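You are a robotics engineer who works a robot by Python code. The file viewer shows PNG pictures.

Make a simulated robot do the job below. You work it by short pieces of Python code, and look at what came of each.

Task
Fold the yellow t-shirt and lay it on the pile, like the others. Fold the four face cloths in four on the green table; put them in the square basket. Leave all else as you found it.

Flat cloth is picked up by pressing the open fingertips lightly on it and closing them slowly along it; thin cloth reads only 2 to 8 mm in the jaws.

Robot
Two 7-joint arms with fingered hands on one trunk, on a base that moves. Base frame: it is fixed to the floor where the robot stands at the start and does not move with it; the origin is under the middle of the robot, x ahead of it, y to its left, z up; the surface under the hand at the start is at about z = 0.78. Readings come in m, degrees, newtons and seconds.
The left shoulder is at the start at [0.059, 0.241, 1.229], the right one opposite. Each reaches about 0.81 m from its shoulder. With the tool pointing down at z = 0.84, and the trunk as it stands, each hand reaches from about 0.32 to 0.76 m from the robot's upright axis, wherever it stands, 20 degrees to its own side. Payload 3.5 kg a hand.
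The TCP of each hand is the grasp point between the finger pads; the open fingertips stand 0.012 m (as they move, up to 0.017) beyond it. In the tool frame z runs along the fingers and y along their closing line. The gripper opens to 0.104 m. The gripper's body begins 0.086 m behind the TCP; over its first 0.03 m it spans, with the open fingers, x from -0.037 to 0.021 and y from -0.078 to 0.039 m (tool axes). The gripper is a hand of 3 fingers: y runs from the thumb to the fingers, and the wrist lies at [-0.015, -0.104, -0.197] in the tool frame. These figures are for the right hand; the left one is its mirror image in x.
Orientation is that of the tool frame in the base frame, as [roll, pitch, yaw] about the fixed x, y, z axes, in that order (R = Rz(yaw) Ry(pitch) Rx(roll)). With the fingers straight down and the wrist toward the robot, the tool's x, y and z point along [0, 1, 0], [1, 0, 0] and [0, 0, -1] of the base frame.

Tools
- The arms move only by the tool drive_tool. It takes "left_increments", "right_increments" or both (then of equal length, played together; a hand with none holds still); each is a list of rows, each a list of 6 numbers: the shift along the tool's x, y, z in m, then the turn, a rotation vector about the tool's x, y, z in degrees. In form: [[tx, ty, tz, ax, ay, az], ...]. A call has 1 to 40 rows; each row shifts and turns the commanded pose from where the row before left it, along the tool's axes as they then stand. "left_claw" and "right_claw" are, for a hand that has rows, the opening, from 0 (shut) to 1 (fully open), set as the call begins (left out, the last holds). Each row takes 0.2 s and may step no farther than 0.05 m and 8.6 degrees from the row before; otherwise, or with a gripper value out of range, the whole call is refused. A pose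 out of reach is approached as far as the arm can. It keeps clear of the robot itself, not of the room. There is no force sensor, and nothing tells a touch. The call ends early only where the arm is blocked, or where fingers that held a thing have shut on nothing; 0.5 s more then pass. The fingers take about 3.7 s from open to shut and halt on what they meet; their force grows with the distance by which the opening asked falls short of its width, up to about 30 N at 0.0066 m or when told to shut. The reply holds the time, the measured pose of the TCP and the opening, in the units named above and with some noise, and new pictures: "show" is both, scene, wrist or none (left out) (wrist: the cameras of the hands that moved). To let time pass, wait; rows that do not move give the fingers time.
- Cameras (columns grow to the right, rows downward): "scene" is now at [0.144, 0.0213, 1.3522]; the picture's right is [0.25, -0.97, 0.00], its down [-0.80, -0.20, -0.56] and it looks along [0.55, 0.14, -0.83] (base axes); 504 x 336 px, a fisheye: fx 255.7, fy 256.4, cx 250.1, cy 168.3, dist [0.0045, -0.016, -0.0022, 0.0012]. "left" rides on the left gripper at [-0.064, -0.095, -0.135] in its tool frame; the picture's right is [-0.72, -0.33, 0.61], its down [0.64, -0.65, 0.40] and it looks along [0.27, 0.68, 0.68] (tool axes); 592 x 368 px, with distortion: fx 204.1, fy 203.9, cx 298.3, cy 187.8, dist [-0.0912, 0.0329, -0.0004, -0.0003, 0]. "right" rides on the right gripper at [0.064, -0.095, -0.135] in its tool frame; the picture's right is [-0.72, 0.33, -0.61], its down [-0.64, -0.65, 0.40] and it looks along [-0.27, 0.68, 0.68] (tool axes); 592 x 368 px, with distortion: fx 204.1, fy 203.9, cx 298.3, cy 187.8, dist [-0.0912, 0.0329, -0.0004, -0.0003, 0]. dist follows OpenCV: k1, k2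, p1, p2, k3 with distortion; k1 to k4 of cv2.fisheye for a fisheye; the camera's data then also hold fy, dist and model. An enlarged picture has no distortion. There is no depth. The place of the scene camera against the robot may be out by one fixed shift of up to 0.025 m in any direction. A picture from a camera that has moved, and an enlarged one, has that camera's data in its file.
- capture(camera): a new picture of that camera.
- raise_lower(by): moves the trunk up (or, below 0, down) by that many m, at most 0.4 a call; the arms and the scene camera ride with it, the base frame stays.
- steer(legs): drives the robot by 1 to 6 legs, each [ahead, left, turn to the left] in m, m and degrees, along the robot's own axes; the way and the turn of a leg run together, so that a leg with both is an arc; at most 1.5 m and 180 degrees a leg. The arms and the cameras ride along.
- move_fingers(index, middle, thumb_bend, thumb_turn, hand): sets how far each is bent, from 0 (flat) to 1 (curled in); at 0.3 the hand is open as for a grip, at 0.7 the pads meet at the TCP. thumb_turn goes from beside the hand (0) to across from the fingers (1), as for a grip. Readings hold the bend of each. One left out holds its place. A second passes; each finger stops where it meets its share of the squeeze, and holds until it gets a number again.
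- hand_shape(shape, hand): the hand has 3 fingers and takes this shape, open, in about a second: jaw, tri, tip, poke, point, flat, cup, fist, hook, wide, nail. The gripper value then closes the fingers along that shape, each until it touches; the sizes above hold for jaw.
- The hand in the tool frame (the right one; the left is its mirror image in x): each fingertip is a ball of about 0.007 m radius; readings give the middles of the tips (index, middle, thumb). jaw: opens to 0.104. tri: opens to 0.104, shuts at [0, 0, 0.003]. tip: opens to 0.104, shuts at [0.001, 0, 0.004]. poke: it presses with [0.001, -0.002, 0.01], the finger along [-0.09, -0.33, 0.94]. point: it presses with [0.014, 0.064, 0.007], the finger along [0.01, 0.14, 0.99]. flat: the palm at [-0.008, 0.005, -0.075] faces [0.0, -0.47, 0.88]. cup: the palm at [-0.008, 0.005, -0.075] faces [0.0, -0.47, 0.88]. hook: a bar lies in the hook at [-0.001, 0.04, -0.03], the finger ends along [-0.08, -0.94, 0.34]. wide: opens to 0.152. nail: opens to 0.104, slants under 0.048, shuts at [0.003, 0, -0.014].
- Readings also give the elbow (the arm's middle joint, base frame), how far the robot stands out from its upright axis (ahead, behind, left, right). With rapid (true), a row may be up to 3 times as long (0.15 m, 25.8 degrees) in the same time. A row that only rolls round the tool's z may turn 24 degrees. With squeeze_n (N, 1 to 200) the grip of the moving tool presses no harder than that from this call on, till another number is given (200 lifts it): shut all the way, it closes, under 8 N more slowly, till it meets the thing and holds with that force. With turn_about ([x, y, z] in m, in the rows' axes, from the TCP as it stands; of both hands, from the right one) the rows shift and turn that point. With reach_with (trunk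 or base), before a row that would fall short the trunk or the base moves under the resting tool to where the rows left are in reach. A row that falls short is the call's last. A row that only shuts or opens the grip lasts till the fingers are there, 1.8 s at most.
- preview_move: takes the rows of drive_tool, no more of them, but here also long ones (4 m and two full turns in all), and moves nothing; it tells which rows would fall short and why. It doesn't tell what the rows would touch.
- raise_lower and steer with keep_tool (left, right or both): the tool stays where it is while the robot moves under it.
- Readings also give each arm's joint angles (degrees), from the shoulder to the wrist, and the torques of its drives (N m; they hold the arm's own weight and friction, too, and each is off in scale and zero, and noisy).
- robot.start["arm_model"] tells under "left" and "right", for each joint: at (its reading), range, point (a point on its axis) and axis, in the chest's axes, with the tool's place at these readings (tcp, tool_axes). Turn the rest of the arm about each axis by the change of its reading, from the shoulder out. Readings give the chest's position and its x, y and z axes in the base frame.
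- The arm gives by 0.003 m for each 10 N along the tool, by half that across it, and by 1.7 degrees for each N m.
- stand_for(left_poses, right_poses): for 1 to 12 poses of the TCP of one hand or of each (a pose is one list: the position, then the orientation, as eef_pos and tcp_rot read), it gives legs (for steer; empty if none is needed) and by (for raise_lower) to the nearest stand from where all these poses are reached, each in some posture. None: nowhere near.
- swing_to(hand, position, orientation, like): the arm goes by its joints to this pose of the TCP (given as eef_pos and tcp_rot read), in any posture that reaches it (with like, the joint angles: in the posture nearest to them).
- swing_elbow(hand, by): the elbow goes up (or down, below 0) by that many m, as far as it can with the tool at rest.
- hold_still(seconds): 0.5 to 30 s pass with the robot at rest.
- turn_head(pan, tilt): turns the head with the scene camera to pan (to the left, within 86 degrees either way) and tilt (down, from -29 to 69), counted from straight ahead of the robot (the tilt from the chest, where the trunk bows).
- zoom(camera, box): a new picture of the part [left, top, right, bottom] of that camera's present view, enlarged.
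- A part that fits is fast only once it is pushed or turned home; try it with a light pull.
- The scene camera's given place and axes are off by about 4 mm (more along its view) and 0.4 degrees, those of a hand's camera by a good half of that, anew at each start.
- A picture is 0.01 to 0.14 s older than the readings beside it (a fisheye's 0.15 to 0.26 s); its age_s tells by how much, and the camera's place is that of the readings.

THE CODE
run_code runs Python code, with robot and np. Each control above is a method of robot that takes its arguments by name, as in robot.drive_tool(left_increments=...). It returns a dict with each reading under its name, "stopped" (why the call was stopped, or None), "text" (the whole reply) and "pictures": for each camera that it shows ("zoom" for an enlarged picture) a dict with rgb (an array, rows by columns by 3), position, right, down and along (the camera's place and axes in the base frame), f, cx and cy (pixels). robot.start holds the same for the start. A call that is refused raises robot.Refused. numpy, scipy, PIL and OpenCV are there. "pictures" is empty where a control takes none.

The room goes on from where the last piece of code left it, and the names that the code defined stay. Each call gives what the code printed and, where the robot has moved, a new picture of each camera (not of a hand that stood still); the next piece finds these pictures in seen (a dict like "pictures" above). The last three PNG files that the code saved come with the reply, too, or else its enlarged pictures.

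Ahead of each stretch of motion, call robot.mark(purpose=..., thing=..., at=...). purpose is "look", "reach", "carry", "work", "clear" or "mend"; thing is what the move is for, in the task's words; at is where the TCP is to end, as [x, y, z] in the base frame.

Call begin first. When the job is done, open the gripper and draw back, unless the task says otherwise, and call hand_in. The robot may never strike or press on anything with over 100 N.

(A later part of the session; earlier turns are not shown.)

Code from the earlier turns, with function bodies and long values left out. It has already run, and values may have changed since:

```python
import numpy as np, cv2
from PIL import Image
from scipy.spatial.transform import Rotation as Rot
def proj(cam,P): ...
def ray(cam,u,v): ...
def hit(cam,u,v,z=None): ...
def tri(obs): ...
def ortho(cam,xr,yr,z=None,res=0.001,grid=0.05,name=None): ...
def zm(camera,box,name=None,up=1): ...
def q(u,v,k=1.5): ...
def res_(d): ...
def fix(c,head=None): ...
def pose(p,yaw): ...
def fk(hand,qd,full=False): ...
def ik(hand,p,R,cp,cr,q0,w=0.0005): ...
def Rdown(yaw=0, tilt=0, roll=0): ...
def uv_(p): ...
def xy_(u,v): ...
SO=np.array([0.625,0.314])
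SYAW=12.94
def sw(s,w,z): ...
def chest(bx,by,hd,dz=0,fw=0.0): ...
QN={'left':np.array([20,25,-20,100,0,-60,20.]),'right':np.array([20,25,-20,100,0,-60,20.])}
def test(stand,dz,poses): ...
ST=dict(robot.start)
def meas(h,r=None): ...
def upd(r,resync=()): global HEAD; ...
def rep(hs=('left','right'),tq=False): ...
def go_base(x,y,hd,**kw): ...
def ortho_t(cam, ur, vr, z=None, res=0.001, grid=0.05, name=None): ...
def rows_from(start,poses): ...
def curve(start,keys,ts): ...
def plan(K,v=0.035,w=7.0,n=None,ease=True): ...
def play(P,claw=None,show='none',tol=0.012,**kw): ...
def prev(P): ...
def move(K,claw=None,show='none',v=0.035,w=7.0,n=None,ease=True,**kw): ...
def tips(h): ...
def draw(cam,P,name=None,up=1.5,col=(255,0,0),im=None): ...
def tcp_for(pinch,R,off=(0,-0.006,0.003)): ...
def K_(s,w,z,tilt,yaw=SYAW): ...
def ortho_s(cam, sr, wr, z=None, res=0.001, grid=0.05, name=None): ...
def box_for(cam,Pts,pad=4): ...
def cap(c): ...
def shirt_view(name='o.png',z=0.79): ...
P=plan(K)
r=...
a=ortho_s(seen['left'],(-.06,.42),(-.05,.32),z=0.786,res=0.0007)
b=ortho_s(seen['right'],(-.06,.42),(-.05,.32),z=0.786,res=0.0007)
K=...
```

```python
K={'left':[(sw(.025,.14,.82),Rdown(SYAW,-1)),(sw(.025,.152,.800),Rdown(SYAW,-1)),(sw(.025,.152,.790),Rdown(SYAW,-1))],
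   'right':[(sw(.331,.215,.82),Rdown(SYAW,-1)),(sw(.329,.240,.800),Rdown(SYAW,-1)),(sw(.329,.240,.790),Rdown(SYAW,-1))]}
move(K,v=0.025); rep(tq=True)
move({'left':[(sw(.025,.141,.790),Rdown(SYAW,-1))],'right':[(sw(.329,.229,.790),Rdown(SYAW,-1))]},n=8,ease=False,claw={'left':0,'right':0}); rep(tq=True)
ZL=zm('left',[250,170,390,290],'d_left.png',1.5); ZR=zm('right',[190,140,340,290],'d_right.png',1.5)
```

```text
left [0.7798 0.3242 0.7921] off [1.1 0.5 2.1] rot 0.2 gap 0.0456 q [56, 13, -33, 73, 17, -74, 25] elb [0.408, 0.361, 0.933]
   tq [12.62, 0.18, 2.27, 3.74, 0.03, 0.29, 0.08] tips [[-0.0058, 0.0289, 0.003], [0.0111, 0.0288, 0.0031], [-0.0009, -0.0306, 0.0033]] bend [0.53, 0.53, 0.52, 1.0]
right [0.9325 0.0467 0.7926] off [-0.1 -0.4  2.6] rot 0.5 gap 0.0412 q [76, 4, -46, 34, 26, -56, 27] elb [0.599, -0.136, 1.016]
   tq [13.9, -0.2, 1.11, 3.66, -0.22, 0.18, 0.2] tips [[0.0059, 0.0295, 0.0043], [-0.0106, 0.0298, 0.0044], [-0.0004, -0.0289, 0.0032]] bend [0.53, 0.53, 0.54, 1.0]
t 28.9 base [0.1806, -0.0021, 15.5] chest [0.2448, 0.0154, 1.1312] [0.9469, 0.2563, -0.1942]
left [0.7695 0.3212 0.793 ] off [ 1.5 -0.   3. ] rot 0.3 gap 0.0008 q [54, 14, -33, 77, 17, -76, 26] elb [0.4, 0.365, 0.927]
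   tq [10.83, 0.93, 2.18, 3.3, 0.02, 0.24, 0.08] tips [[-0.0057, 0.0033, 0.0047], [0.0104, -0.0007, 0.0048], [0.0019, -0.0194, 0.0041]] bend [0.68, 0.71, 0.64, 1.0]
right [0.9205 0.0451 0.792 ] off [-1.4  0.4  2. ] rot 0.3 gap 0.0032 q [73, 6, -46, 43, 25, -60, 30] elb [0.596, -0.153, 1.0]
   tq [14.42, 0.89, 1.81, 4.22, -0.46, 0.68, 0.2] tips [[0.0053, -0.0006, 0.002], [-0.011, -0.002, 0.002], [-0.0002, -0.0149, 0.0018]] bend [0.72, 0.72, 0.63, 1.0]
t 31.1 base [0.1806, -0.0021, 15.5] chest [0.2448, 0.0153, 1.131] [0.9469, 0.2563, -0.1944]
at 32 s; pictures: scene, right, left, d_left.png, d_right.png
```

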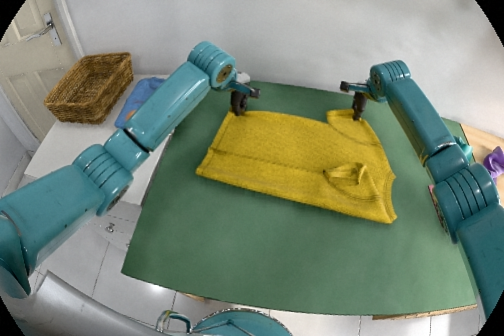

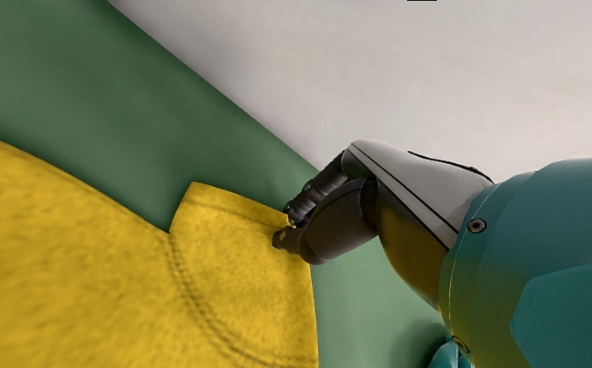

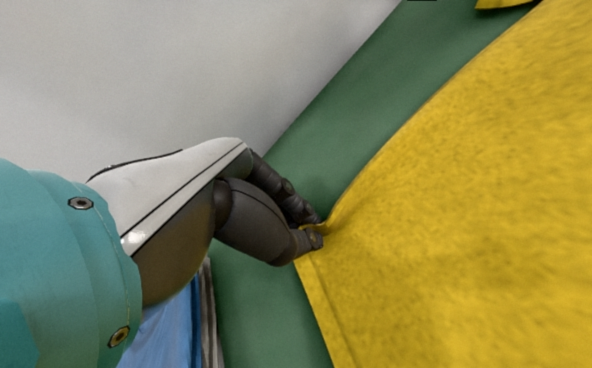

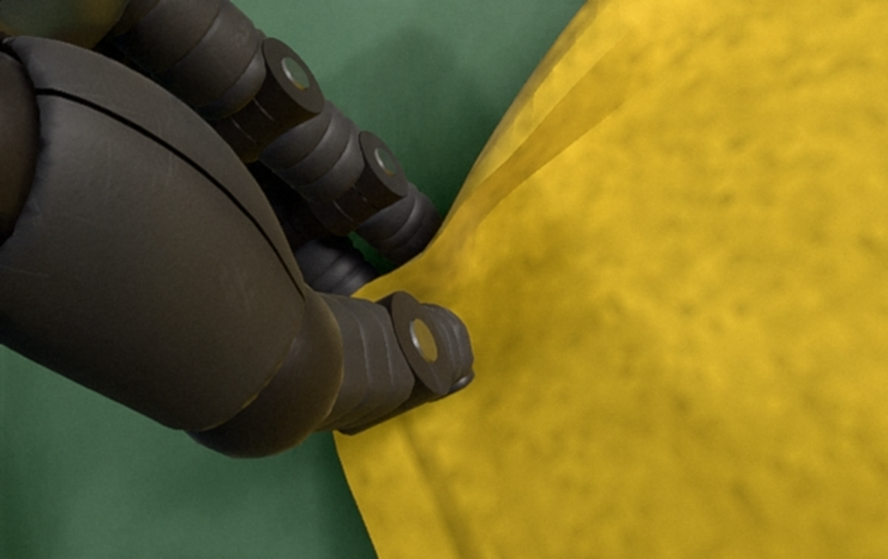

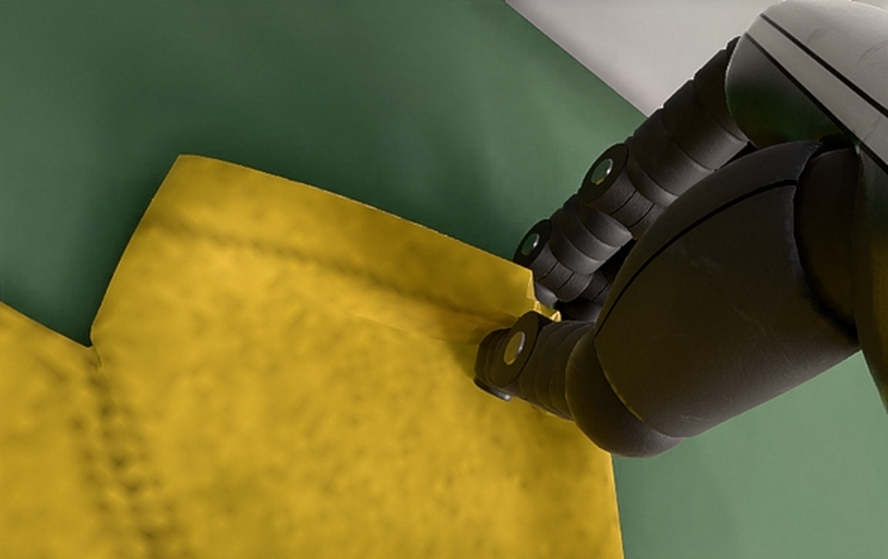

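```python
robot.mark(purpose='work',thing='yellow t-shirt',at=sw(.33,-.03,.81).tolist())
K={'left':[K_(.025,.127,.818,4),K_(.025,.098,.838,10),K_(.025,.072,.826,16),K_(.025,.058,.806,20)],
   'right':[K_(.329,.19,.855,4),K_(.329,.098,.902,10),K_(.329,.015,.862,16),K_(.329,-.030,.815,20)]}
P=plan(K,v=0.022); r=prev(P)
if 'short' not in r['text']:
    play(P); rep(tq=True)
zc=shirt_view()
```

```text
17 rows: every row is in reach
left fingertips at the last pose, as now bent (base frame): [[0.695, 0.299, 0.808], [0.689, 0.315, 0.807], [0.681, 0.303, 0.804]]
right fingertips at the last pose, as now bent (base frame): [[0.671, -0.006, 0.815], [0.673, -0.023, 0.815], [0.66, -0.015, 0.812]]
left [0.6916 0.3042 0.8099] off [-0.   0.5 -1. ] rot 0.3 gap 0.0 q [30, 24, -33, 113, -2, -69, 39] elb [0.285, 0.388, 0.869]
   tq [9.98, 2.03, 3.49, 5.06, -0.45, 0.61, 0.13] tips [[-0.0062, -0.0002, 0.0033], [0.0105, -0.0023, 0.0029], [0.0003, -0.0115, 0.0031]] bend [0.71, 0.72, 0.66, 1.0]
right [ 0.6725 -0.0116  0.8192] off [-1.5  0.7 -0.7] rot 0.1 gap 0.0 q [34, 35, -57, 133, -12, -88, 65] elb [0.481, -0.331, 0.895]
   tq [6.9, 2.06, 2.91, 4.89, -0.74, 0.29, 0.23] tips [[0.0063, -0.0006, 0.0035], [-0.0113, -0.0027, 0.0031], [0.0008, -0.0135, 0.0029]] bend [0.71, 0.72, 0.65, 1.0]
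t 35.7 base [0.1806, -0.0021, 15.5] chest [0.2457, 0.0156, 1.1311] [0.9467, 0.2563, -0.1952]
at 36 s; pictures: scene, right, left, o.png
```

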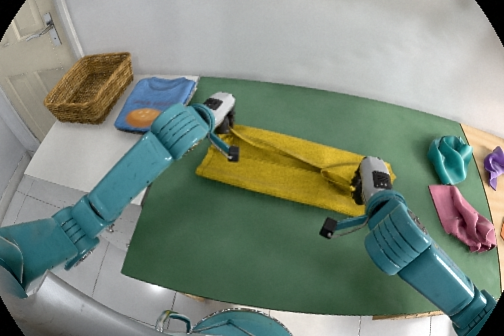

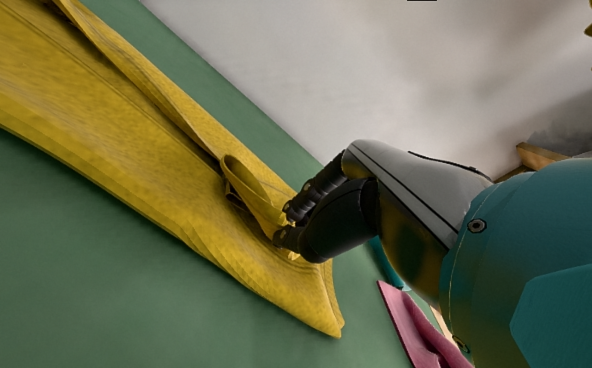

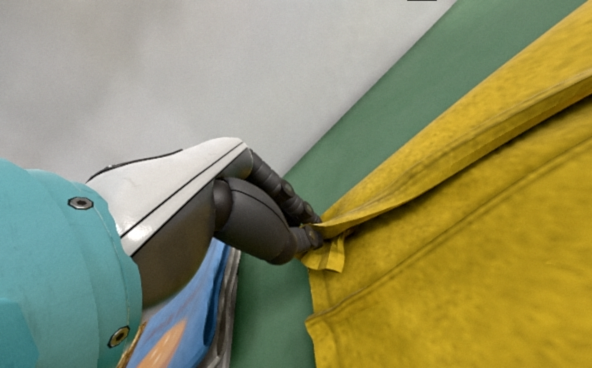

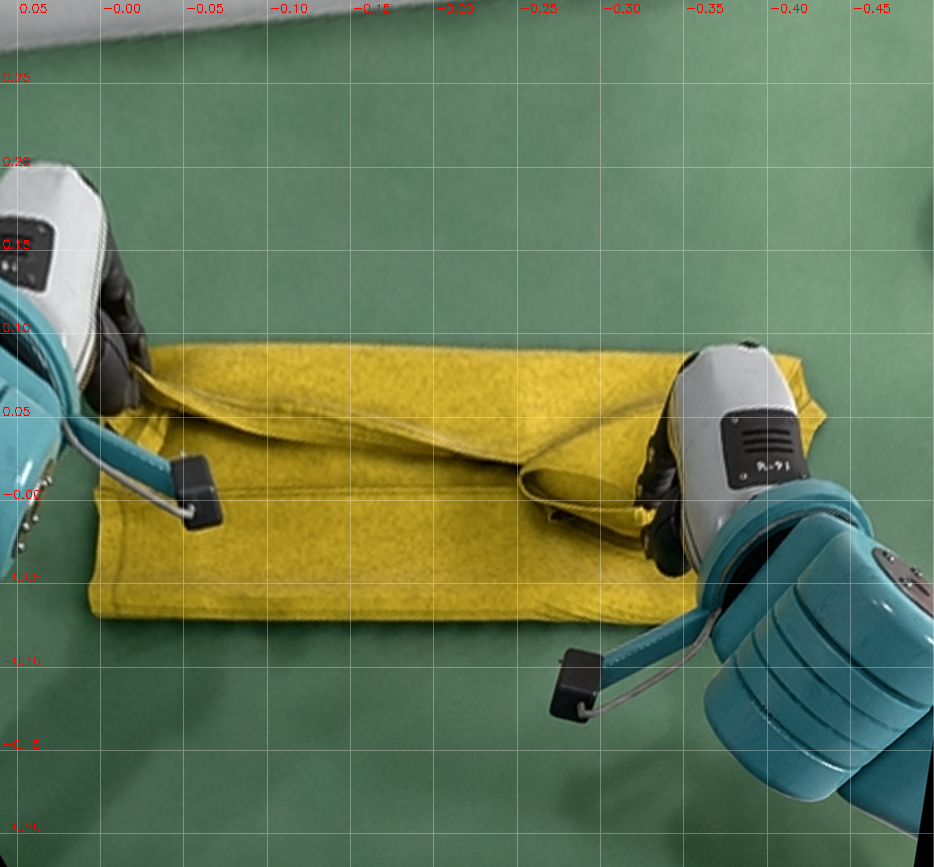

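```python
robot.mark(purpose='clear',thing='yellow t-shirt',at=sw(.33,-.06,.85).tolist())
move({'left':[K_(.025,.048,.805,20)],'right':[K_(.329,-.030,.813,20)]},n=2,ease=False,claw={'left':0.42,'right':0.42})
move({'left':[K_(.025,.028,.811,18),K_(.025,-.005,.815,14),K_(.04,-.03,.85,8)],'right':[K_(.329,-.048,.820,18),K_(.329,-.075,.826,14),K_(.34,-.07,.86,8)]},v=0.012,ease=False); rep()
def KY(s,w,z,yaw,tilt=0,roll=0): return (sw(s,w,z),Rdown(SYAW+yaw,tilt,roll))
K={'left':[KY(.2,-.06,.87,-55),KY(.415,-.062,.835,-110)],'right':[KY(.40,.03,.87,60),KY(.411,.072,.835,110)]}
P=plan(K,w=8); r=prev(P)
if 'short' not in r['text']:
    robot.mark(purpose='reach',thing='yellow t-shirt',at=sw(.411,.072,.792).tolist())
    play(P); rep()
zc=shirt_view()
```

```text
left [0.6107 0.2693 0.8528] off [ 0.6 -0.2 -1. ] rot 0.3 gap 0.0435 q [32, 23, -32, 131, 6, -97, 38] elb [0.294, 0.386, 0.87]
right [ 0.6372 -0.0305  0.8621] off [-1.1  1.3 -1.7] rot 0.4 gap 0.0435 q [39, 33, -48, 142, 7, -107, 59] elb [0.503, -0.316, 0.902]
t 39.1 base [0.1806, -0.0021, 15.5] chest [0.246, 0.0157, 1.1304] [0.9465, 0.2563, -0.1959]
16 rows: every row is in reach
left fingertips at the last pose, as now bent (base frame): [[0.65, -0.132, 0.83], [0.666, -0.134, 0.83], [0.663, -0.074, 0.831]]
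right fingertips at the last pose, as now bent (base frame): [[0.765, -0.05, 0.83], [0.779, -0.04, 0.83], [0.802, -0.096, 0.831]]
left [ 0.6589 -0.1046  0.8336] off [ 1.4 -0.3 -1.4] rot 0.1 gap 0.0435 q [79, -21, -73, 46, 87, -69, -54] elb [0.483, 0.189, 1.034]
right [ 0.7855 -0.0707  0.8344] off [-1.7 -0.3 -0.6] rot 0.2 gap 0.0435 q [73, 29, -46, 56, 91, -98, -88] elb [0.602, -0.269, 1.013]
t 43.1 base [0.1806, -0.0021, 15.5] chest [0.2459, 0.0155, 1.1309] [0.9466, 0.2563, -0.1954]
at 43 s; pictures: scene, right, left, o.png
```

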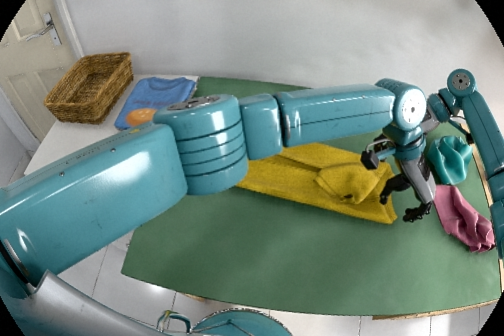

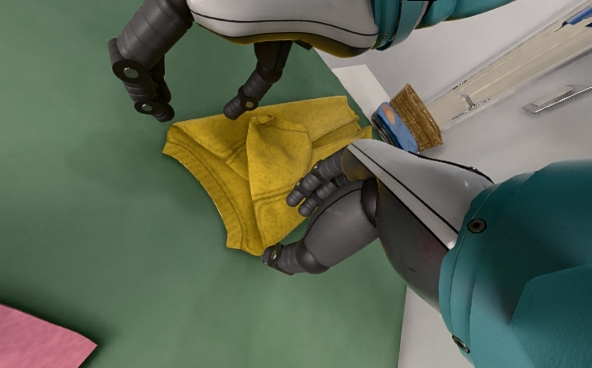

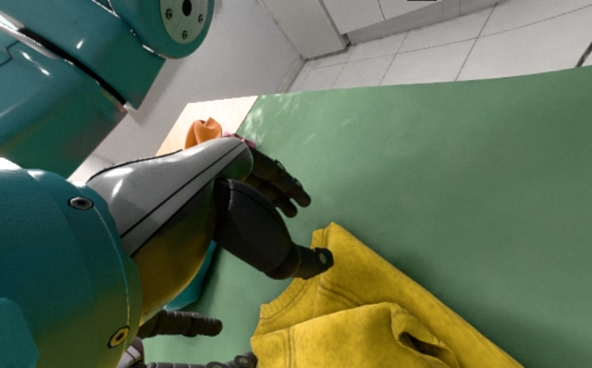

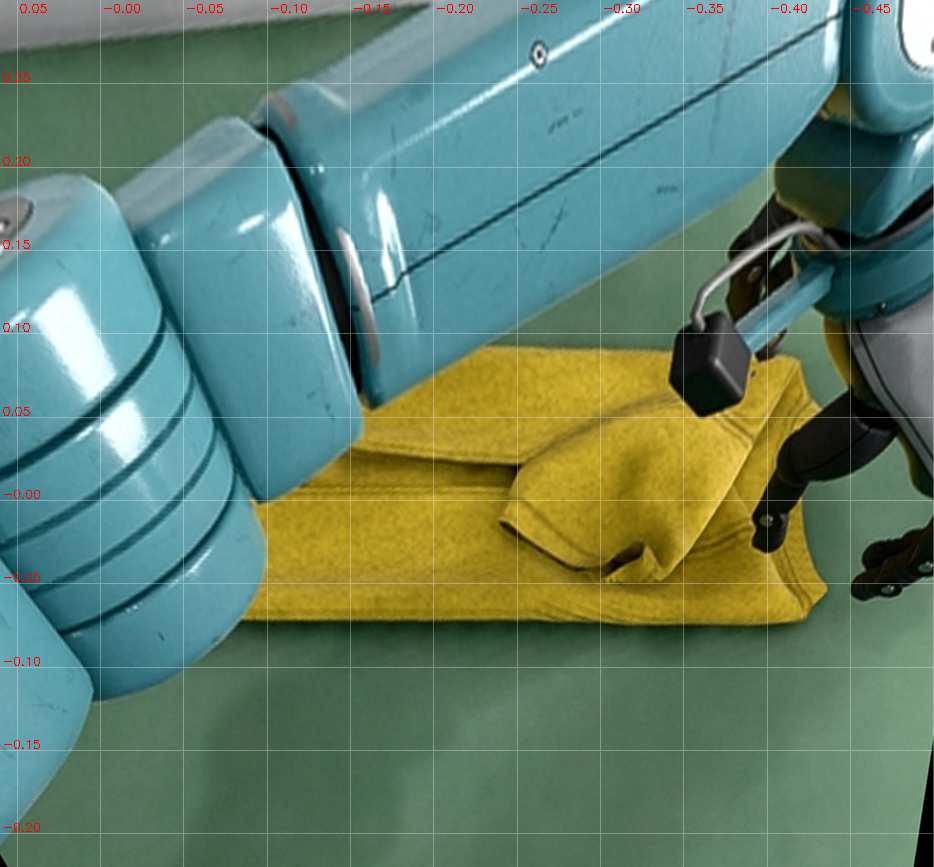

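```python
def land(h,z=0.785):
    t=tips(h); t[:,2]=z; return t
ZR=zm('right',[150,80,380,280]); ZL=zm('left',[230,190,450,368])
for h,c in(('left',ZL),('right',ZR)):
    draw(c,np.vstack([land('left'),land('right')]),'d_%s.png'%h,up=1.7)
ZH=zm('right',[310,85,390,155],'zh.png',1.5)
```

```text
at 43 s; pictures: d_left.png, d_right.png, zh.png
```

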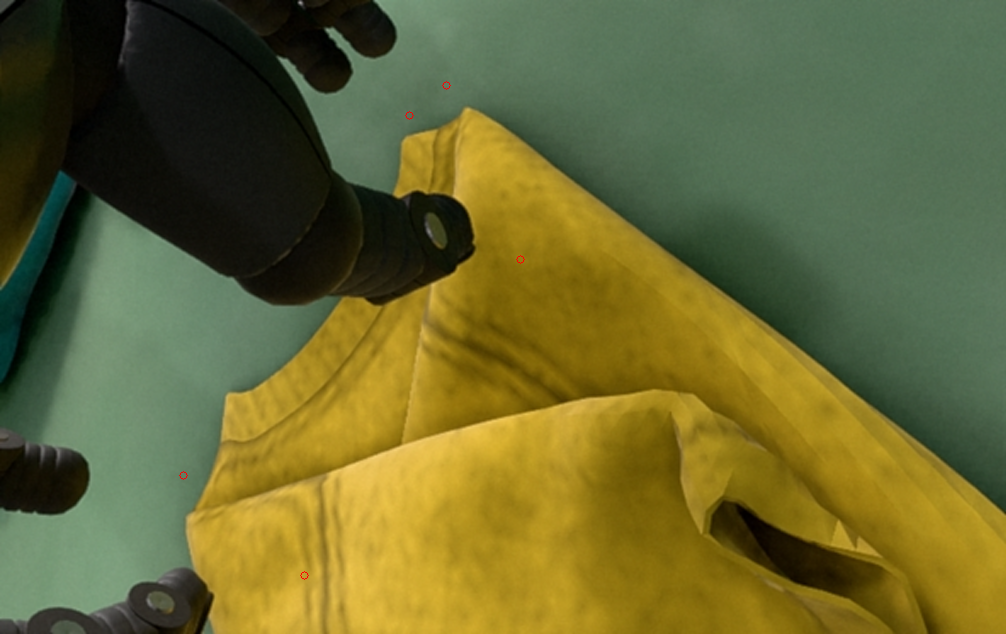

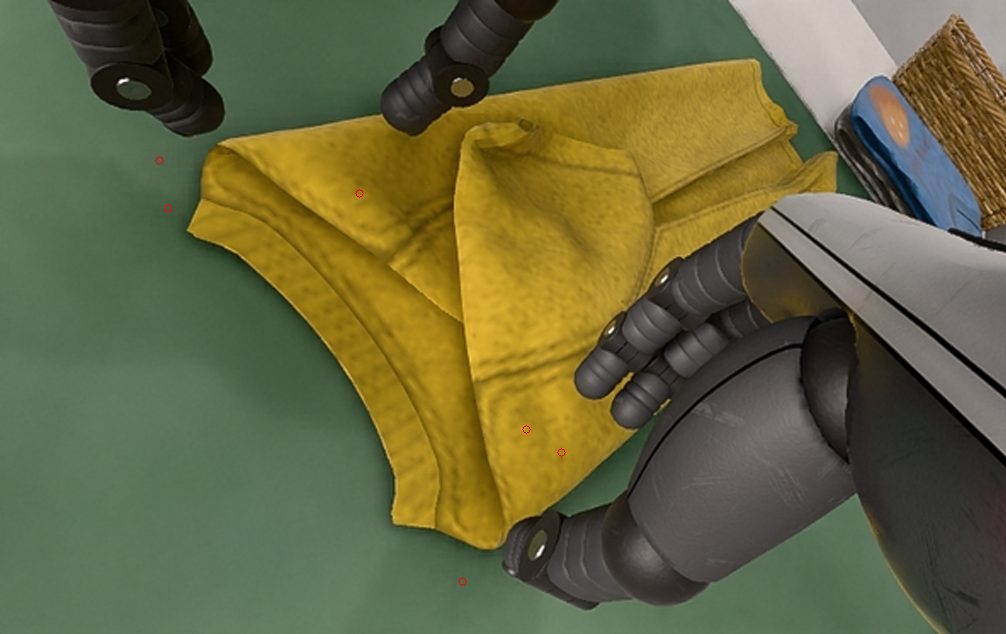

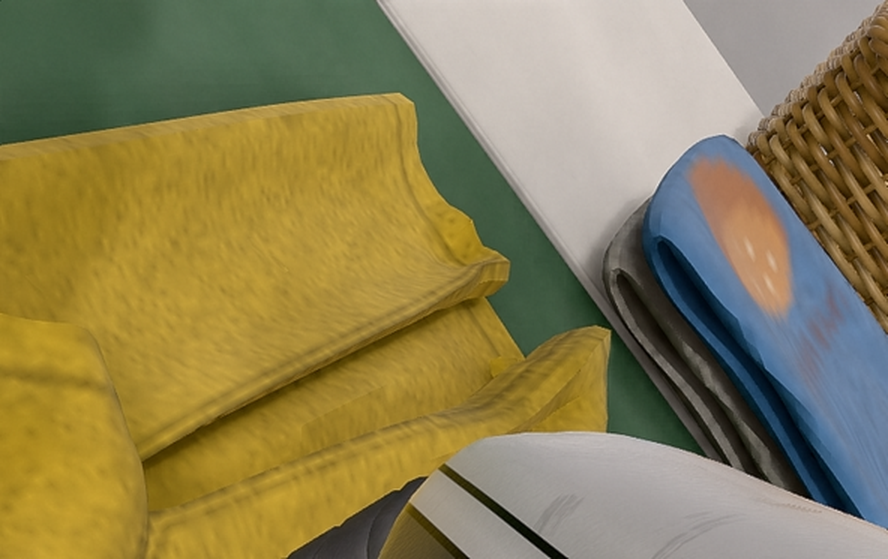

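```python
K={'left':[KY(.416,-.062,.803,-110,-3),KY(.416,-.062,.791,-110,-3.5)],'right':[KY(.409,.071,.803,110,5),KY(.409,.071,.7915,110,6)]}
move(K,v=0.015); rep(tq=True)
move({'left':[KY(.408,-.059,.791,-110,-3)],'right':[KY(.400,.068,.791,110,4)]},n=8,ease=False,claw={'left':0,'right':0}); rep(tq=True)
ZL=zm('left',[250,170,390,290],'d_left.png',1.5); ZR=zm('right',[170,110,340,290],'d_right.png',1.5)
```

```text
left [ 0.6591 -0.1045  0.7998] off [1.3 0.8 8.8] rot 0.7 gap 0.0435 q [84, -23, -89, 40, 102, -61, -57] elb [0.484, 0.178, 1.046]
   tq [12.87, -2.18, 4.49, 1.64, 0.45, 0.23, 0.06] tips [[-0.0058, 0.0288, 0.004], [0.0109, 0.0289, 0.004], [0.0002, -0.0301, 0.0037]] bend [0.53, 0.53, 0.53, 1.0]
right [ 0.7843 -0.0682  0.7958] off [-1.5  0.5  4.3] rot 0.6 gap 0.0435 q [70, 26, -45, 46, 92, -96, -97] elb [0.599, -0.257, 1.001]
   tq [14.13, 2.53, 2.6, 4.21, 0.38, 0.02, 0.25] tips [[0.0055, 0.0279, 0.0041], [-0.0111, 0.0296, 0.0037], [-0.0003, -0.0298, 0.004]] bend [0.54, 0.53, 0.54, 1.0]
t 44.2 base [0.1806, -0.0021, 15.5] chest [0.2459, 0.0157, 1.1309] [0.9466, 0.2563, -0.1955]
left [ 0.6597 -0.0958  0.7992] off [0.8 1.1 8.2] rot 0.4 gap 0.0 q [83, -22, -89, 42, 101, -61, -57] elb [0.486, 0.188, 1.044]
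   tq [13.51, -2.91, 4.35, 1.61, 0.46, 0.29, 0.09] tips [[-0.006, 0.001, 0.0039], [0.0107, 0.0002, 0.0054], [0.0012, -0.0066, 0.0038]] bend [0.7, 0.71, 0.7, 1.0]
right [ 0.7797 -0.0599  0.7962] off [-1.2  0.7  5.2] rot 0.7 gap 0.0 q [70, 26, -46, 51, 91, -94, -93] elb [0.597, -0.259, 0.997]
   tq [13.23, 3.37, 2.38, 2.83, -0.26, -0.02, 0.28] tips [[0.0062, 0.0043, 0.0047], [-0.0112, 0.0032, 0.0052], [-0.0003, -0.0099, 0.0039]] bend [0.69, 0.7, 0.7, 1.0]
t 46.3 base [0.1806, -0.0021, 15.6] chest [0.2455, 0.0158, 1.1309] [0.9467, 0.2563, -0.1951]
at 46 s; pictures: scene, right, left, d_left.png, d_right.png
```

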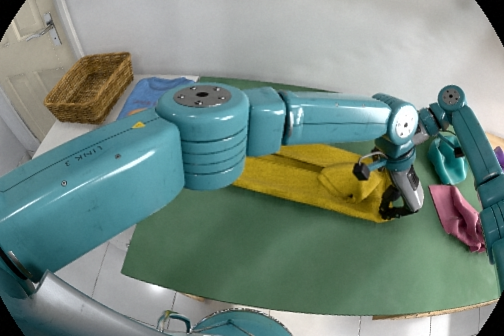

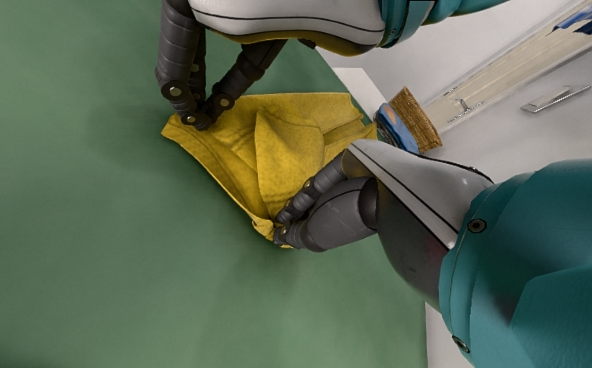

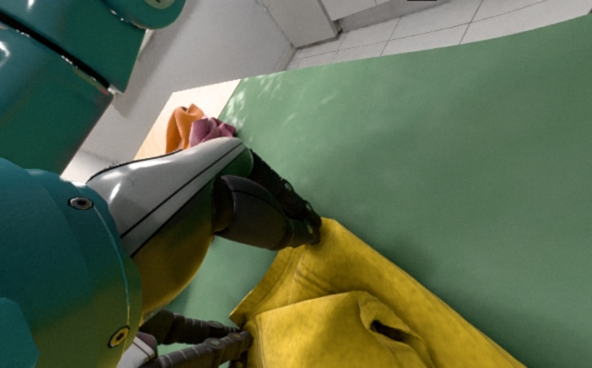

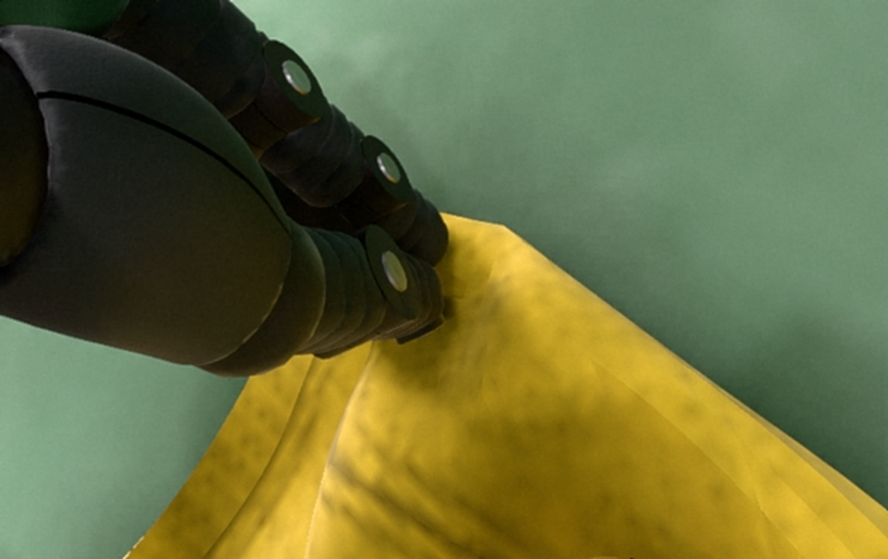

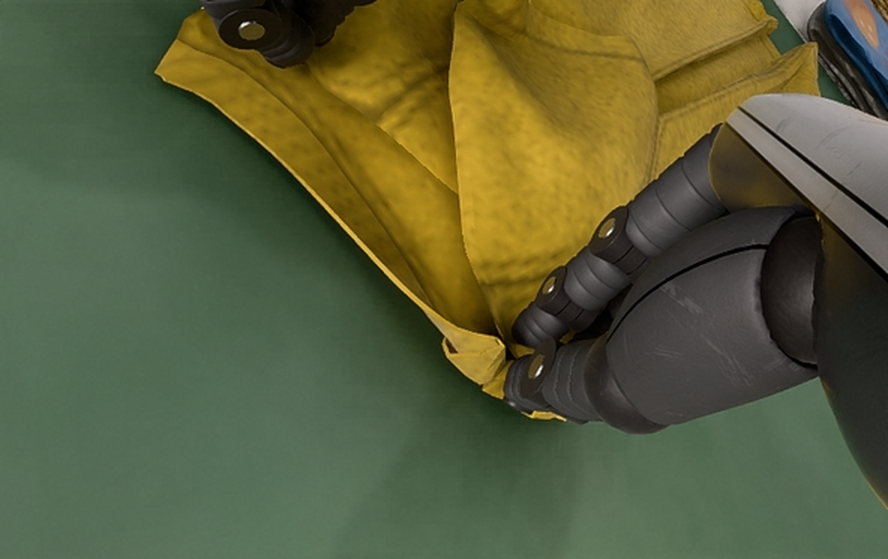

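```python
def chest_now(dx=0,dy=0,dh=0):
    b=np.array(ST['robot x, y, heading']); cp=np.array(ST['chest position']); cr=np.array(ST['chest axes']).T
    Rz=Rot.from_euler('z',dh,degrees=True).as_matrix(); o=np.r_[b[:2],0]
    d=Rot.from_euler('z',b[2],degrees=True).apply([dx,dy,0])
    return o+d+Rz@(cp-o),Rz@cr
def test2(poses,cpcr=None):
    cp,cr=cpcr or chest_now()
    for h,(p,R) in poses:
        best=None
        for q0 in (np.array(ST[h+'_joint angles'],float),QN[h]):
            x=ik(h,p,R,cp,cr,q0)
            if best is None or x[1]+x[2]*0.002<best[1]+best[2]*0.002-1e-4: best=x
        qd,e,ea=best
        T,RT,P,Ax=fk(h,qd,True); d=np.linalg.norm(P[5]-P[1])
        print('  ',h,np.round(p,3),'err %.3f %.1f'%(e,ea),qd.round(0),'d %.3f'%d,'elbz %.2f'%(cr@P[3]+cp)[2])
poses=[('left',KY(.416,-.062,.789,-110,-3.5)),('right',KY(.4,.068,.791,110,4)),('left',KY(.21,-.06,.97,-90,8)),('right',KY(.21,.07,.97,85,-3)),('left',KY(.03,-.06,.81,-70,20)),('right',KY(.03,.07,.81,60,-5))]
for o in [(0,0,0),(0,-0.03,0),(0.015,-0.03,0),(0,0,-5),(0.02,-0.04,0)]:
    print(o); test2(poses,chest_now(*o))
```

```text
(0, 0, 0)
   left [ 0.658 -0.105  0.789] err 0.004 1.1 [ 82. -22. -90.  43. 100. -59. -55.] d 0.561 elbz 1.04
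   right [ 0.781 -0.061  0.791] err 0.000 0.0 [ 70.  26. -46.  48.  91. -95. -95.] d 0.553 elbz 1.00
   left [0.614 0.096 0.97 ] err 0.000 0.0 [ 89.  29. -71. 105.  98. -63. -20.] d 0.399 elbz 1.08
   right [0.74  0.125 0.97 ] err 0.000 0.0 [ 83.  11. -47.  71.  77. -90. -33.] d 0.506 elbz 1.05
   left [0.573 0.271 0.81 ] err 0.000 0.0 [ 66.  65. -80. 111. 115. -29. -57.] d 0.377 elbz 1.04
   right [0.7  0.3  0.81] err 0.000 0.0 [ 78. -18. -62.  37.  54. -60. -10.] d 0.568 elbz 1.03
(0, -0.03, 0)
   left [ 0.658 -0.105  0.789] err 0.000 0.0 [ 83. -16. -91.  51. 100. -60. -53.] d 0.548 elbz 1.04
   right [ 0.781 -0.061  0.791] err 0.000 0.0 [ 69.  24. -47.  50.  91. -93. -91.] d 0.550 elbz 0.99
   left [0.614 0.096 0.97 ] err 0.000 0.0 [ 93.  35. -76. 107. 104. -59. -24.] d 0.390 elbz 1.10
   right [0.74  0.125 0.97 ] err 0.000 0.0 [ 85.   7. -48.  68.  76. -89. -32.] d 0.514 elbz 1.06
   left [0.573 0.271 0.81 ] err 0.000 0.0 [ 64.  68. -77. 109. 122. -32. -66.] d 0.384 elbz 1.05
   right [0.7  0.3  0.81] err 0.005 1.4 [ 87. -22. -90.  29.  83. -48.  -7.] d 0.576 elbz 1.06
(0.015, -0.03, 0)
   left [ 0.658 -0.105  0.789] err 0.000 0.0 [ 83. -14. -92.  57.  98. -58. -48.] d 0.538 elbz 1.04
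   right [ 0.781 -0.061  0.791] err 0.000 0.0 [ 66.  27. -46.  58.  91. -92. -88.] d 0.535 elbz 0.98
   left [0.614 0.096 0.97 ] err 0.000 0.0 [ 93.  36. -76. 111. 102. -59. -21.] d 0.376 elbz 1.10
   right [0.74  0.125 0.97 ] err 0.000 0.0 [ 83.   8. -47.  73.  75. -90. -29.] d 0.500 elbz 1.05
   left [0.573 0.271 0.81 ] err 0.000 0.0 [ 64.  71. -79. 112. 122. -30. -66.] d 0.372 elbz 1.05
   right [0.7  0.3  0.81] err 0.000 0.0 [ 83. -22. -79.  32.  69. -53.  -6.] d 0.574 elbz 1.05
(0, 0, -5)
   left [ 0.658 -0.105  0.789] err 0.000 0.0 [ 83. -14. -91.  51.  99. -58. -50.] d 0.548 elbz 1.04
   right [ 0.781 -0.061  0.791] err 0.000 0.0 [  76.   15.  -49.   33.   89.  -95. -102.] d 0.573 elbz 1.02
   left [0.614 0.096 0.97 ] err 0.000 0.0 [ 93.  38. -76. 111. 100. -58. -17.] d 0.377 elbz 1.10
   right [0.74  0.125 0.97 ] err 0.000 0.0 [ 87.   3. -50.  61.  78. -89. -38.] d 0.529 elbz 1.07
   left [0.573 0.271 0.81 ] err 0.000 0.0 [ 65.  73. -82. 115. 120. -24. -62.] d 0.361 elbz 1.06
   right [0.7  0.3  0.81] err 0.009 2.4 [ 87. -22. -90.  33.  83. -48.  -9.] d 0.573 elbz 1.06
(0.02, -0.04, 0)
   left [ 0.658 -0.105  0.789] err 0.000 0.0 [ 83. -11. -93.  62.  97. -57. -46.] d 0.528 elbz 1.04
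   right [ 0.781 -0.061  0.791] err 0.000 0.0 [ 65.  27. -46.  61.  91. -91. -86.] d 0.529 elbz 0.98
   left [0.614 0.096 0.97 ] err 0.000 0.0 [ 93.  38. -75. 113. 103. -59. -21.] d 0.368 elbz 1.10
   right [0.74  0.125 0.97 ] err 0.000 0.0 [ 82.   7. -48.  74.  74. -90. -28.] d 0.498 elbz 1.05
   left [0.573 0.271 0.81 ] err 0.000 0.0 [ 64.  72. -79. 113. 125. -30. -69.] d 0.370 elbz 1.06
   right [0.7  0.3  0.81] err 0.002 0.5 [ 87. -22. -90.  33.  79. -49.  -2.] d 0.572 elbz 1.06
at 46 s; pictures: none, as the robot has not moved
```

```python
robot.mark(purpose='mend',thing='yellow t-shirt',at=sw(.416,-.062,.791).tolist())
move({'left':[KY(.410,-.060,.815,-110,-3)],'right':[KY(.400,.068,.798,110,4)]},n=2,ease=False)
move({'left':[KY(.416,-.062,.815,-110,-3.5)]},n=2,ease=False,claw={'left':0.42})
upd(robot.steer(legs=[[0.015,-0.028,0]],keep_tool='both'),('left','right')); rep(tq=True)
ZR=zm('right',[130,60,340,290]); draw(ZR,land('left'),'d_right.png',up=1.7);
```

```text
left [ 0.6573 -0.1037  0.8228] off [0. 0. 0.] rot 0.0 gap 0.0443 q [87, -13, -91, 60, 100, -59, -46] elb [0.517, 0.209, 1.057]
   tq [13.18, -2.21, 5.79, 1.1, 0.45, 0.37, 0.07] tips [[-0.0062, 0.029, 0.0034], [0.0108, 0.03, 0.0044], [0.0005, -0.0294, 0.0029]] bend [0.53, 0.53, 0.54, 1.0]
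right [ 0.7785 -0.0602  0.802 ] off [0. 0. 0.] rot 0.0 gap 0.0 q [66, 28, -46, 61, 91, -93, -86] elb [0.611, -0.289, 0.986]
   tq [14.91, 2.52, 3.29, 3.69, 0.39, -0.04, 0.25] tips [[0.006, 0.0022, 0.0036], [-0.0111, 0.0015, 0.0046], [-0.0008, -0.0082, 0.0025]] bend [0.7, 0.71, 0.7, 1.0]
t 49.9 base [0.1983, -0.0257, 15.4] chest [0.2665, -0.007, 1.1313] [0.9467, 0.2563, -0.195]
at 50 s; pictures: scene, right, left, d_right.png
```

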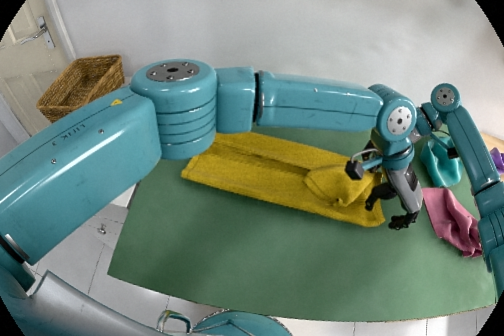

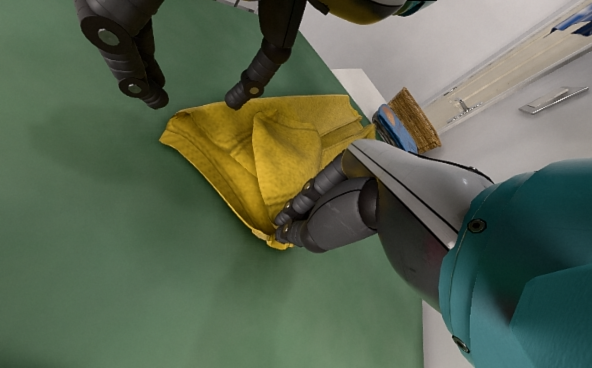

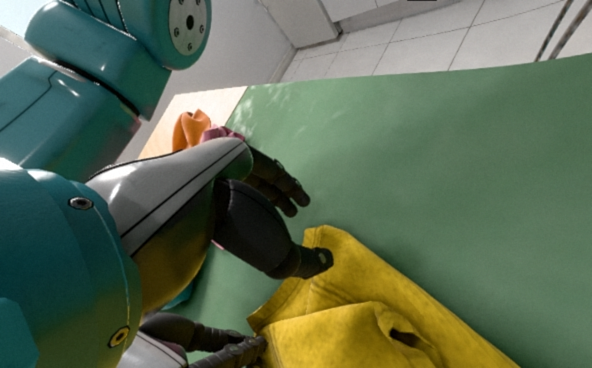

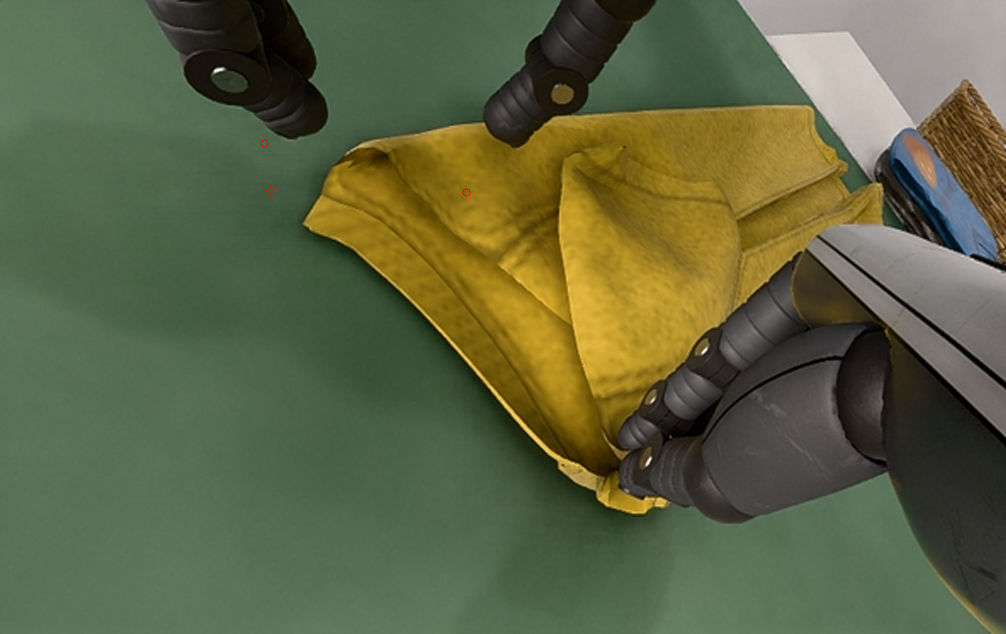

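```python
P=plan({'left':[KY(.412,-.058,.803,-110,-3.5),KY(.412,-.058,.791,-110,-3.5)]},v=0.012); r=prev(P)
if 'short' not in r['text']:
    play(P); rep(('left',),tq=True)
    move({'left':[KY(.404,-.055,.791,-110,-3)]},n=8,ease=False,claw={'left':0}); rep(tq=True)
ZL=zm('left',[250,170,390,290],'d_left.png',1.5); ZR=zm('right',[130,60,340,290],'d_right.png',1.5)
```

```text
5 rows: every row is in reach
left fingertips at the last pose, as now bent (base frame): [[0.652, -0.128, 0.785], [0.669, -0.131, 0.785], [0.665, -0.07, 0.79]]
left [ 0.6611 -0.1016  0.7933] off [ 0.3 -1.1  2.3] rot 0.4 gap 0.0445 q [84, -14, -92, 56, 100, -58, -50] elb [0.511, 0.202, 1.039]
   tq [11.81, -1.72, 3.13, 1.2, -0.04, 0.05, -0.02] tips [[-0.0062, 0.029, 0.0034], [0.0109, 0.0282, 0.0037], [0.0005, -0.0294, 0.0029]] bend [0.54, 0.53, 0.53, 1.0]
t 51.3 base [0.1984, -0.0258, 15.4] chest [0.2664, -0.0072, 1.1314] [0.9468, 0.2563, -0.1947]
left [ 0.6622 -0.0922  0.7939] off [ 0.3 -0.1  2.9] rot 0.3 gap 0.0002 q [84, -12, -92, 58, 99, -58, -49] elb [0.512, 0.212, 1.039]
   tq [10.95, -1.55, 3.17, 0.68, -0.02, 0.17, -0.01] tips [[-0.0056, 0.0061, 0.0047], [0.0103, 0.0021, 0.0043], [-0.0005, -0.0163, 0.0036]] bend [0.69, 0.71, 0.67, 1.0]
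right [ 0.7786 -0.0606  0.802 ] off [ 0.1 -0.4  0. ] rot 0.0 gap 0.0 q [66, 28, -46, 61, 91, -93, -86] elb [0.611, -0.289, 0.986]
   tq [14.59, 2.52, 3.4, 3.82, 0.38, 0.04, 0.21] tips [[0.006, 0.0022, 0.0036], [-0.0111, 0.0015, 0.0046], [-0.0008, -0.0082, 0.0025]] bend [0.7, 0.71, 0.7, 1.0]
t 53.4 base [0.1984, -0.0258, 15.3] chest [0.2664, -0.0074, 1.1313] [0.9468, 0.2563, -0.1948]
at 54 s; pictures: scene, left, d_left.png, d_right.png
```

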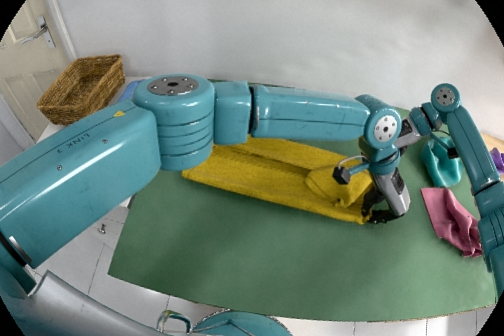

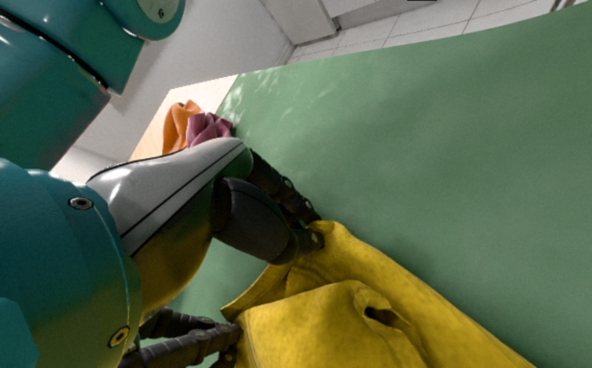

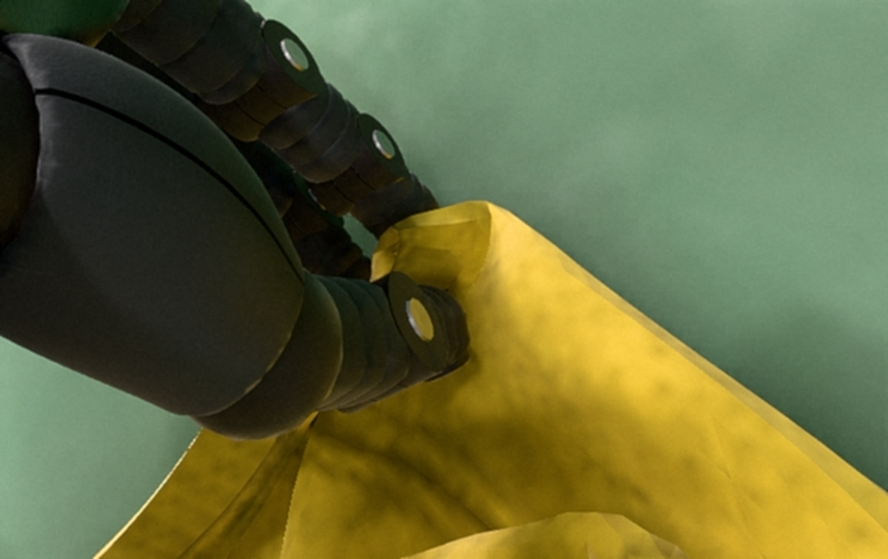

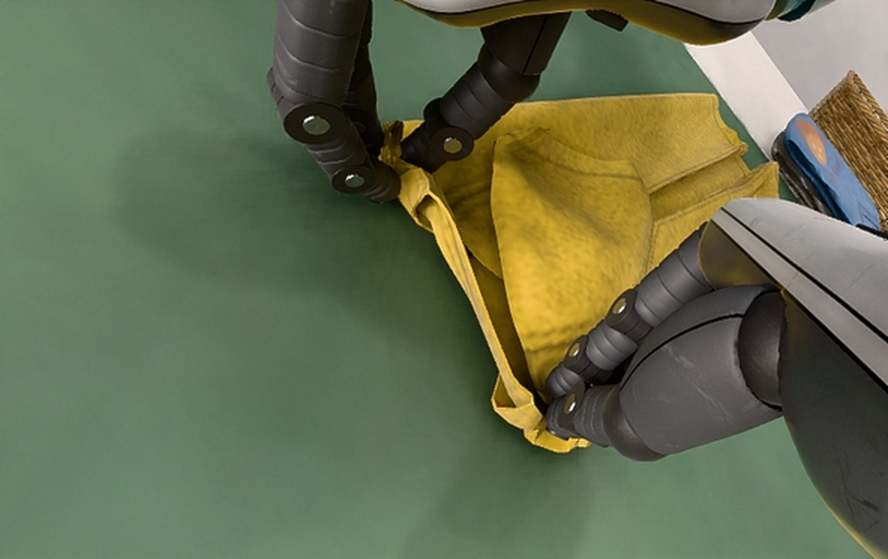

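```python
def KP(s,w,z,yaw,tilt=0,roll=0):
    R=Rdown(SYAW+yaw,tilt,roll); return (tcp_for(sw(s,w,z),R),R)
KL=[KP(.365,-.053,.845,-107,0),KP(.29,-.053,.92,-98,4),KP(.21,-.053,.955,-90,8),KP(.125,-.053,.915,-82,14),KP(.055,-.053,.85,-74,20),KP(.028,-.053,.815,-70,24)]
KR=[KP(.368,.069,.847,105,2),KP(.29,.069,.92,95,0),KP(.21,.069,.955,85,-3),KP(.125,.069,.915,72,-3),KP(.055,.069,.85,60,-3),KP(.028,.069,.815,55,-3)]
r=prev(plan({'left':KL,'right':KR},v=0.028))
P=plan({'left':KL[:3],'right':KR[:3]},v=0.028); r2=prev(P)
if 'short' not in r2['text']:
    robot.mark(purpose='work',thing='yellow t-shirt',at=sw(.028,.069,.815).tolist())
    play(P); rep()
```

```text
20 rows: every row is in reach
left fingertips at the last pose, as now bent (base frame): [[0.579, 0.266, 0.818], [0.593, 0.278, 0.816], [0.577, 0.281, 0.812]]
right fingertips at the last pose, as now bent (base frame): [[0.696, 0.311, 0.813], [0.712, 0.305, 0.813], [0.699, 0.3, 0.815]]
11 rows: every row is in reach
left fingertips at the last pose, as now bent (base frame): [[0.617, 0.089, 0.955], [0.634, 0.096, 0.955], [0.619, 0.105, 0.954]]
right fingertips at the last pose, as now bent (base frame): [[0.733, 0.132, 0.953], [0.75, 0.134, 0.953], [0.741, 0.123, 0.955]]
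left [0.6224 0.093  0.9588] off [ 0.8  0.9 -0. ] rot 0.3 gap 0.0 q [95, 35, -80, 108, 104, -56, -23] elb [0.438, 0.442, 1.103]
right [0.7389 0.1304 0.9573] off [ 0.5 -0.5 -0.4] rot 0.2 gap 0.0 q [82, 9, -50, 73, 76, -87, -29] elb [0.636, -0.182, 1.047]
t 57.4 base [0.1984, -0.0258, 15.3] chest [0.2667, -0.0075, 1.1315] [0.9468, 0.2563, -0.1948]
at 57 s; pictures: scene, right, left
```

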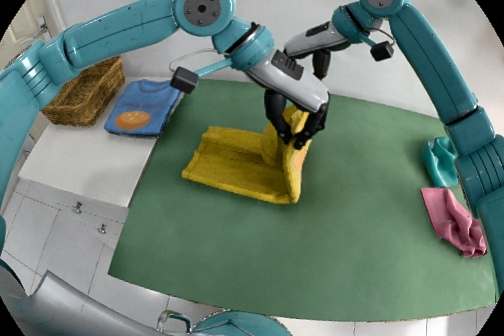

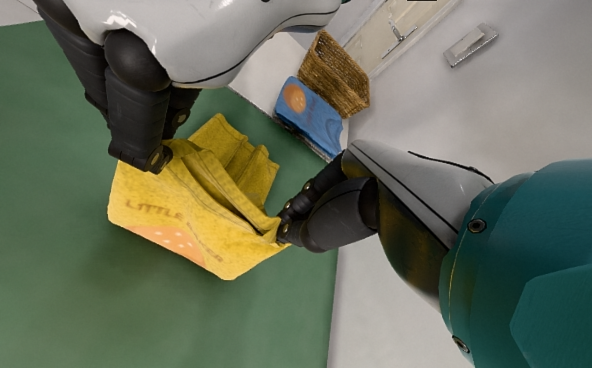

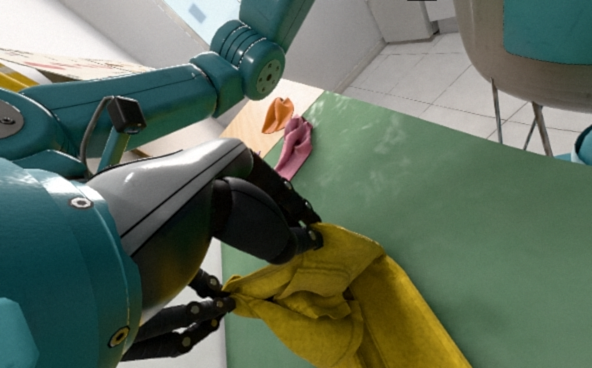

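```python
P=plan({'left':KL[3:],'right':KR[3:]},v=0.025); r2=prev(P)
if 'short' not in r2['text']:
    play(P); rep()
zc=shirt_view(z=0.80)
ZR=zm('right',[100,60,380,330],'d_right.png',1.5)
```

```text
11 rows: every row is in reach
left fingertips at the last pose, as now bent (base frame): [[0.579, 0.266, 0.817], [0.592, 0.277, 0.816], [0.577, 0.28, 0.813]]
right fingertips at the last pose, as now bent (base frame): [[0.696, 0.312, 0.813], [0.712, 0.305, 0.813], [0.699, 0.3, 0.815]]
left [0.5827 0.2721 0.8203] off [0.8 0.8 0.1] rot 0.2 gap 0.0 q [59, 69, -72, 110, 128, -31, -72] elb [0.251, 0.52, 1.045]
right [0.701  0.3069 0.8176] off [ 0.2 -1.  -0.1] rot 0.4 gap 0.0 q [84, -20, -82, 36, 67, -52, 4] elb [0.567, -0.039, 1.053]
t 60.7 base [0.1984, -0.0258, 15.3] chest [0.2665, -0.0075, 1.1318] [0.9468, 0.2563, -0.1945]
at 61 s; pictures: scene, right, left, o.png, d_right.png
```

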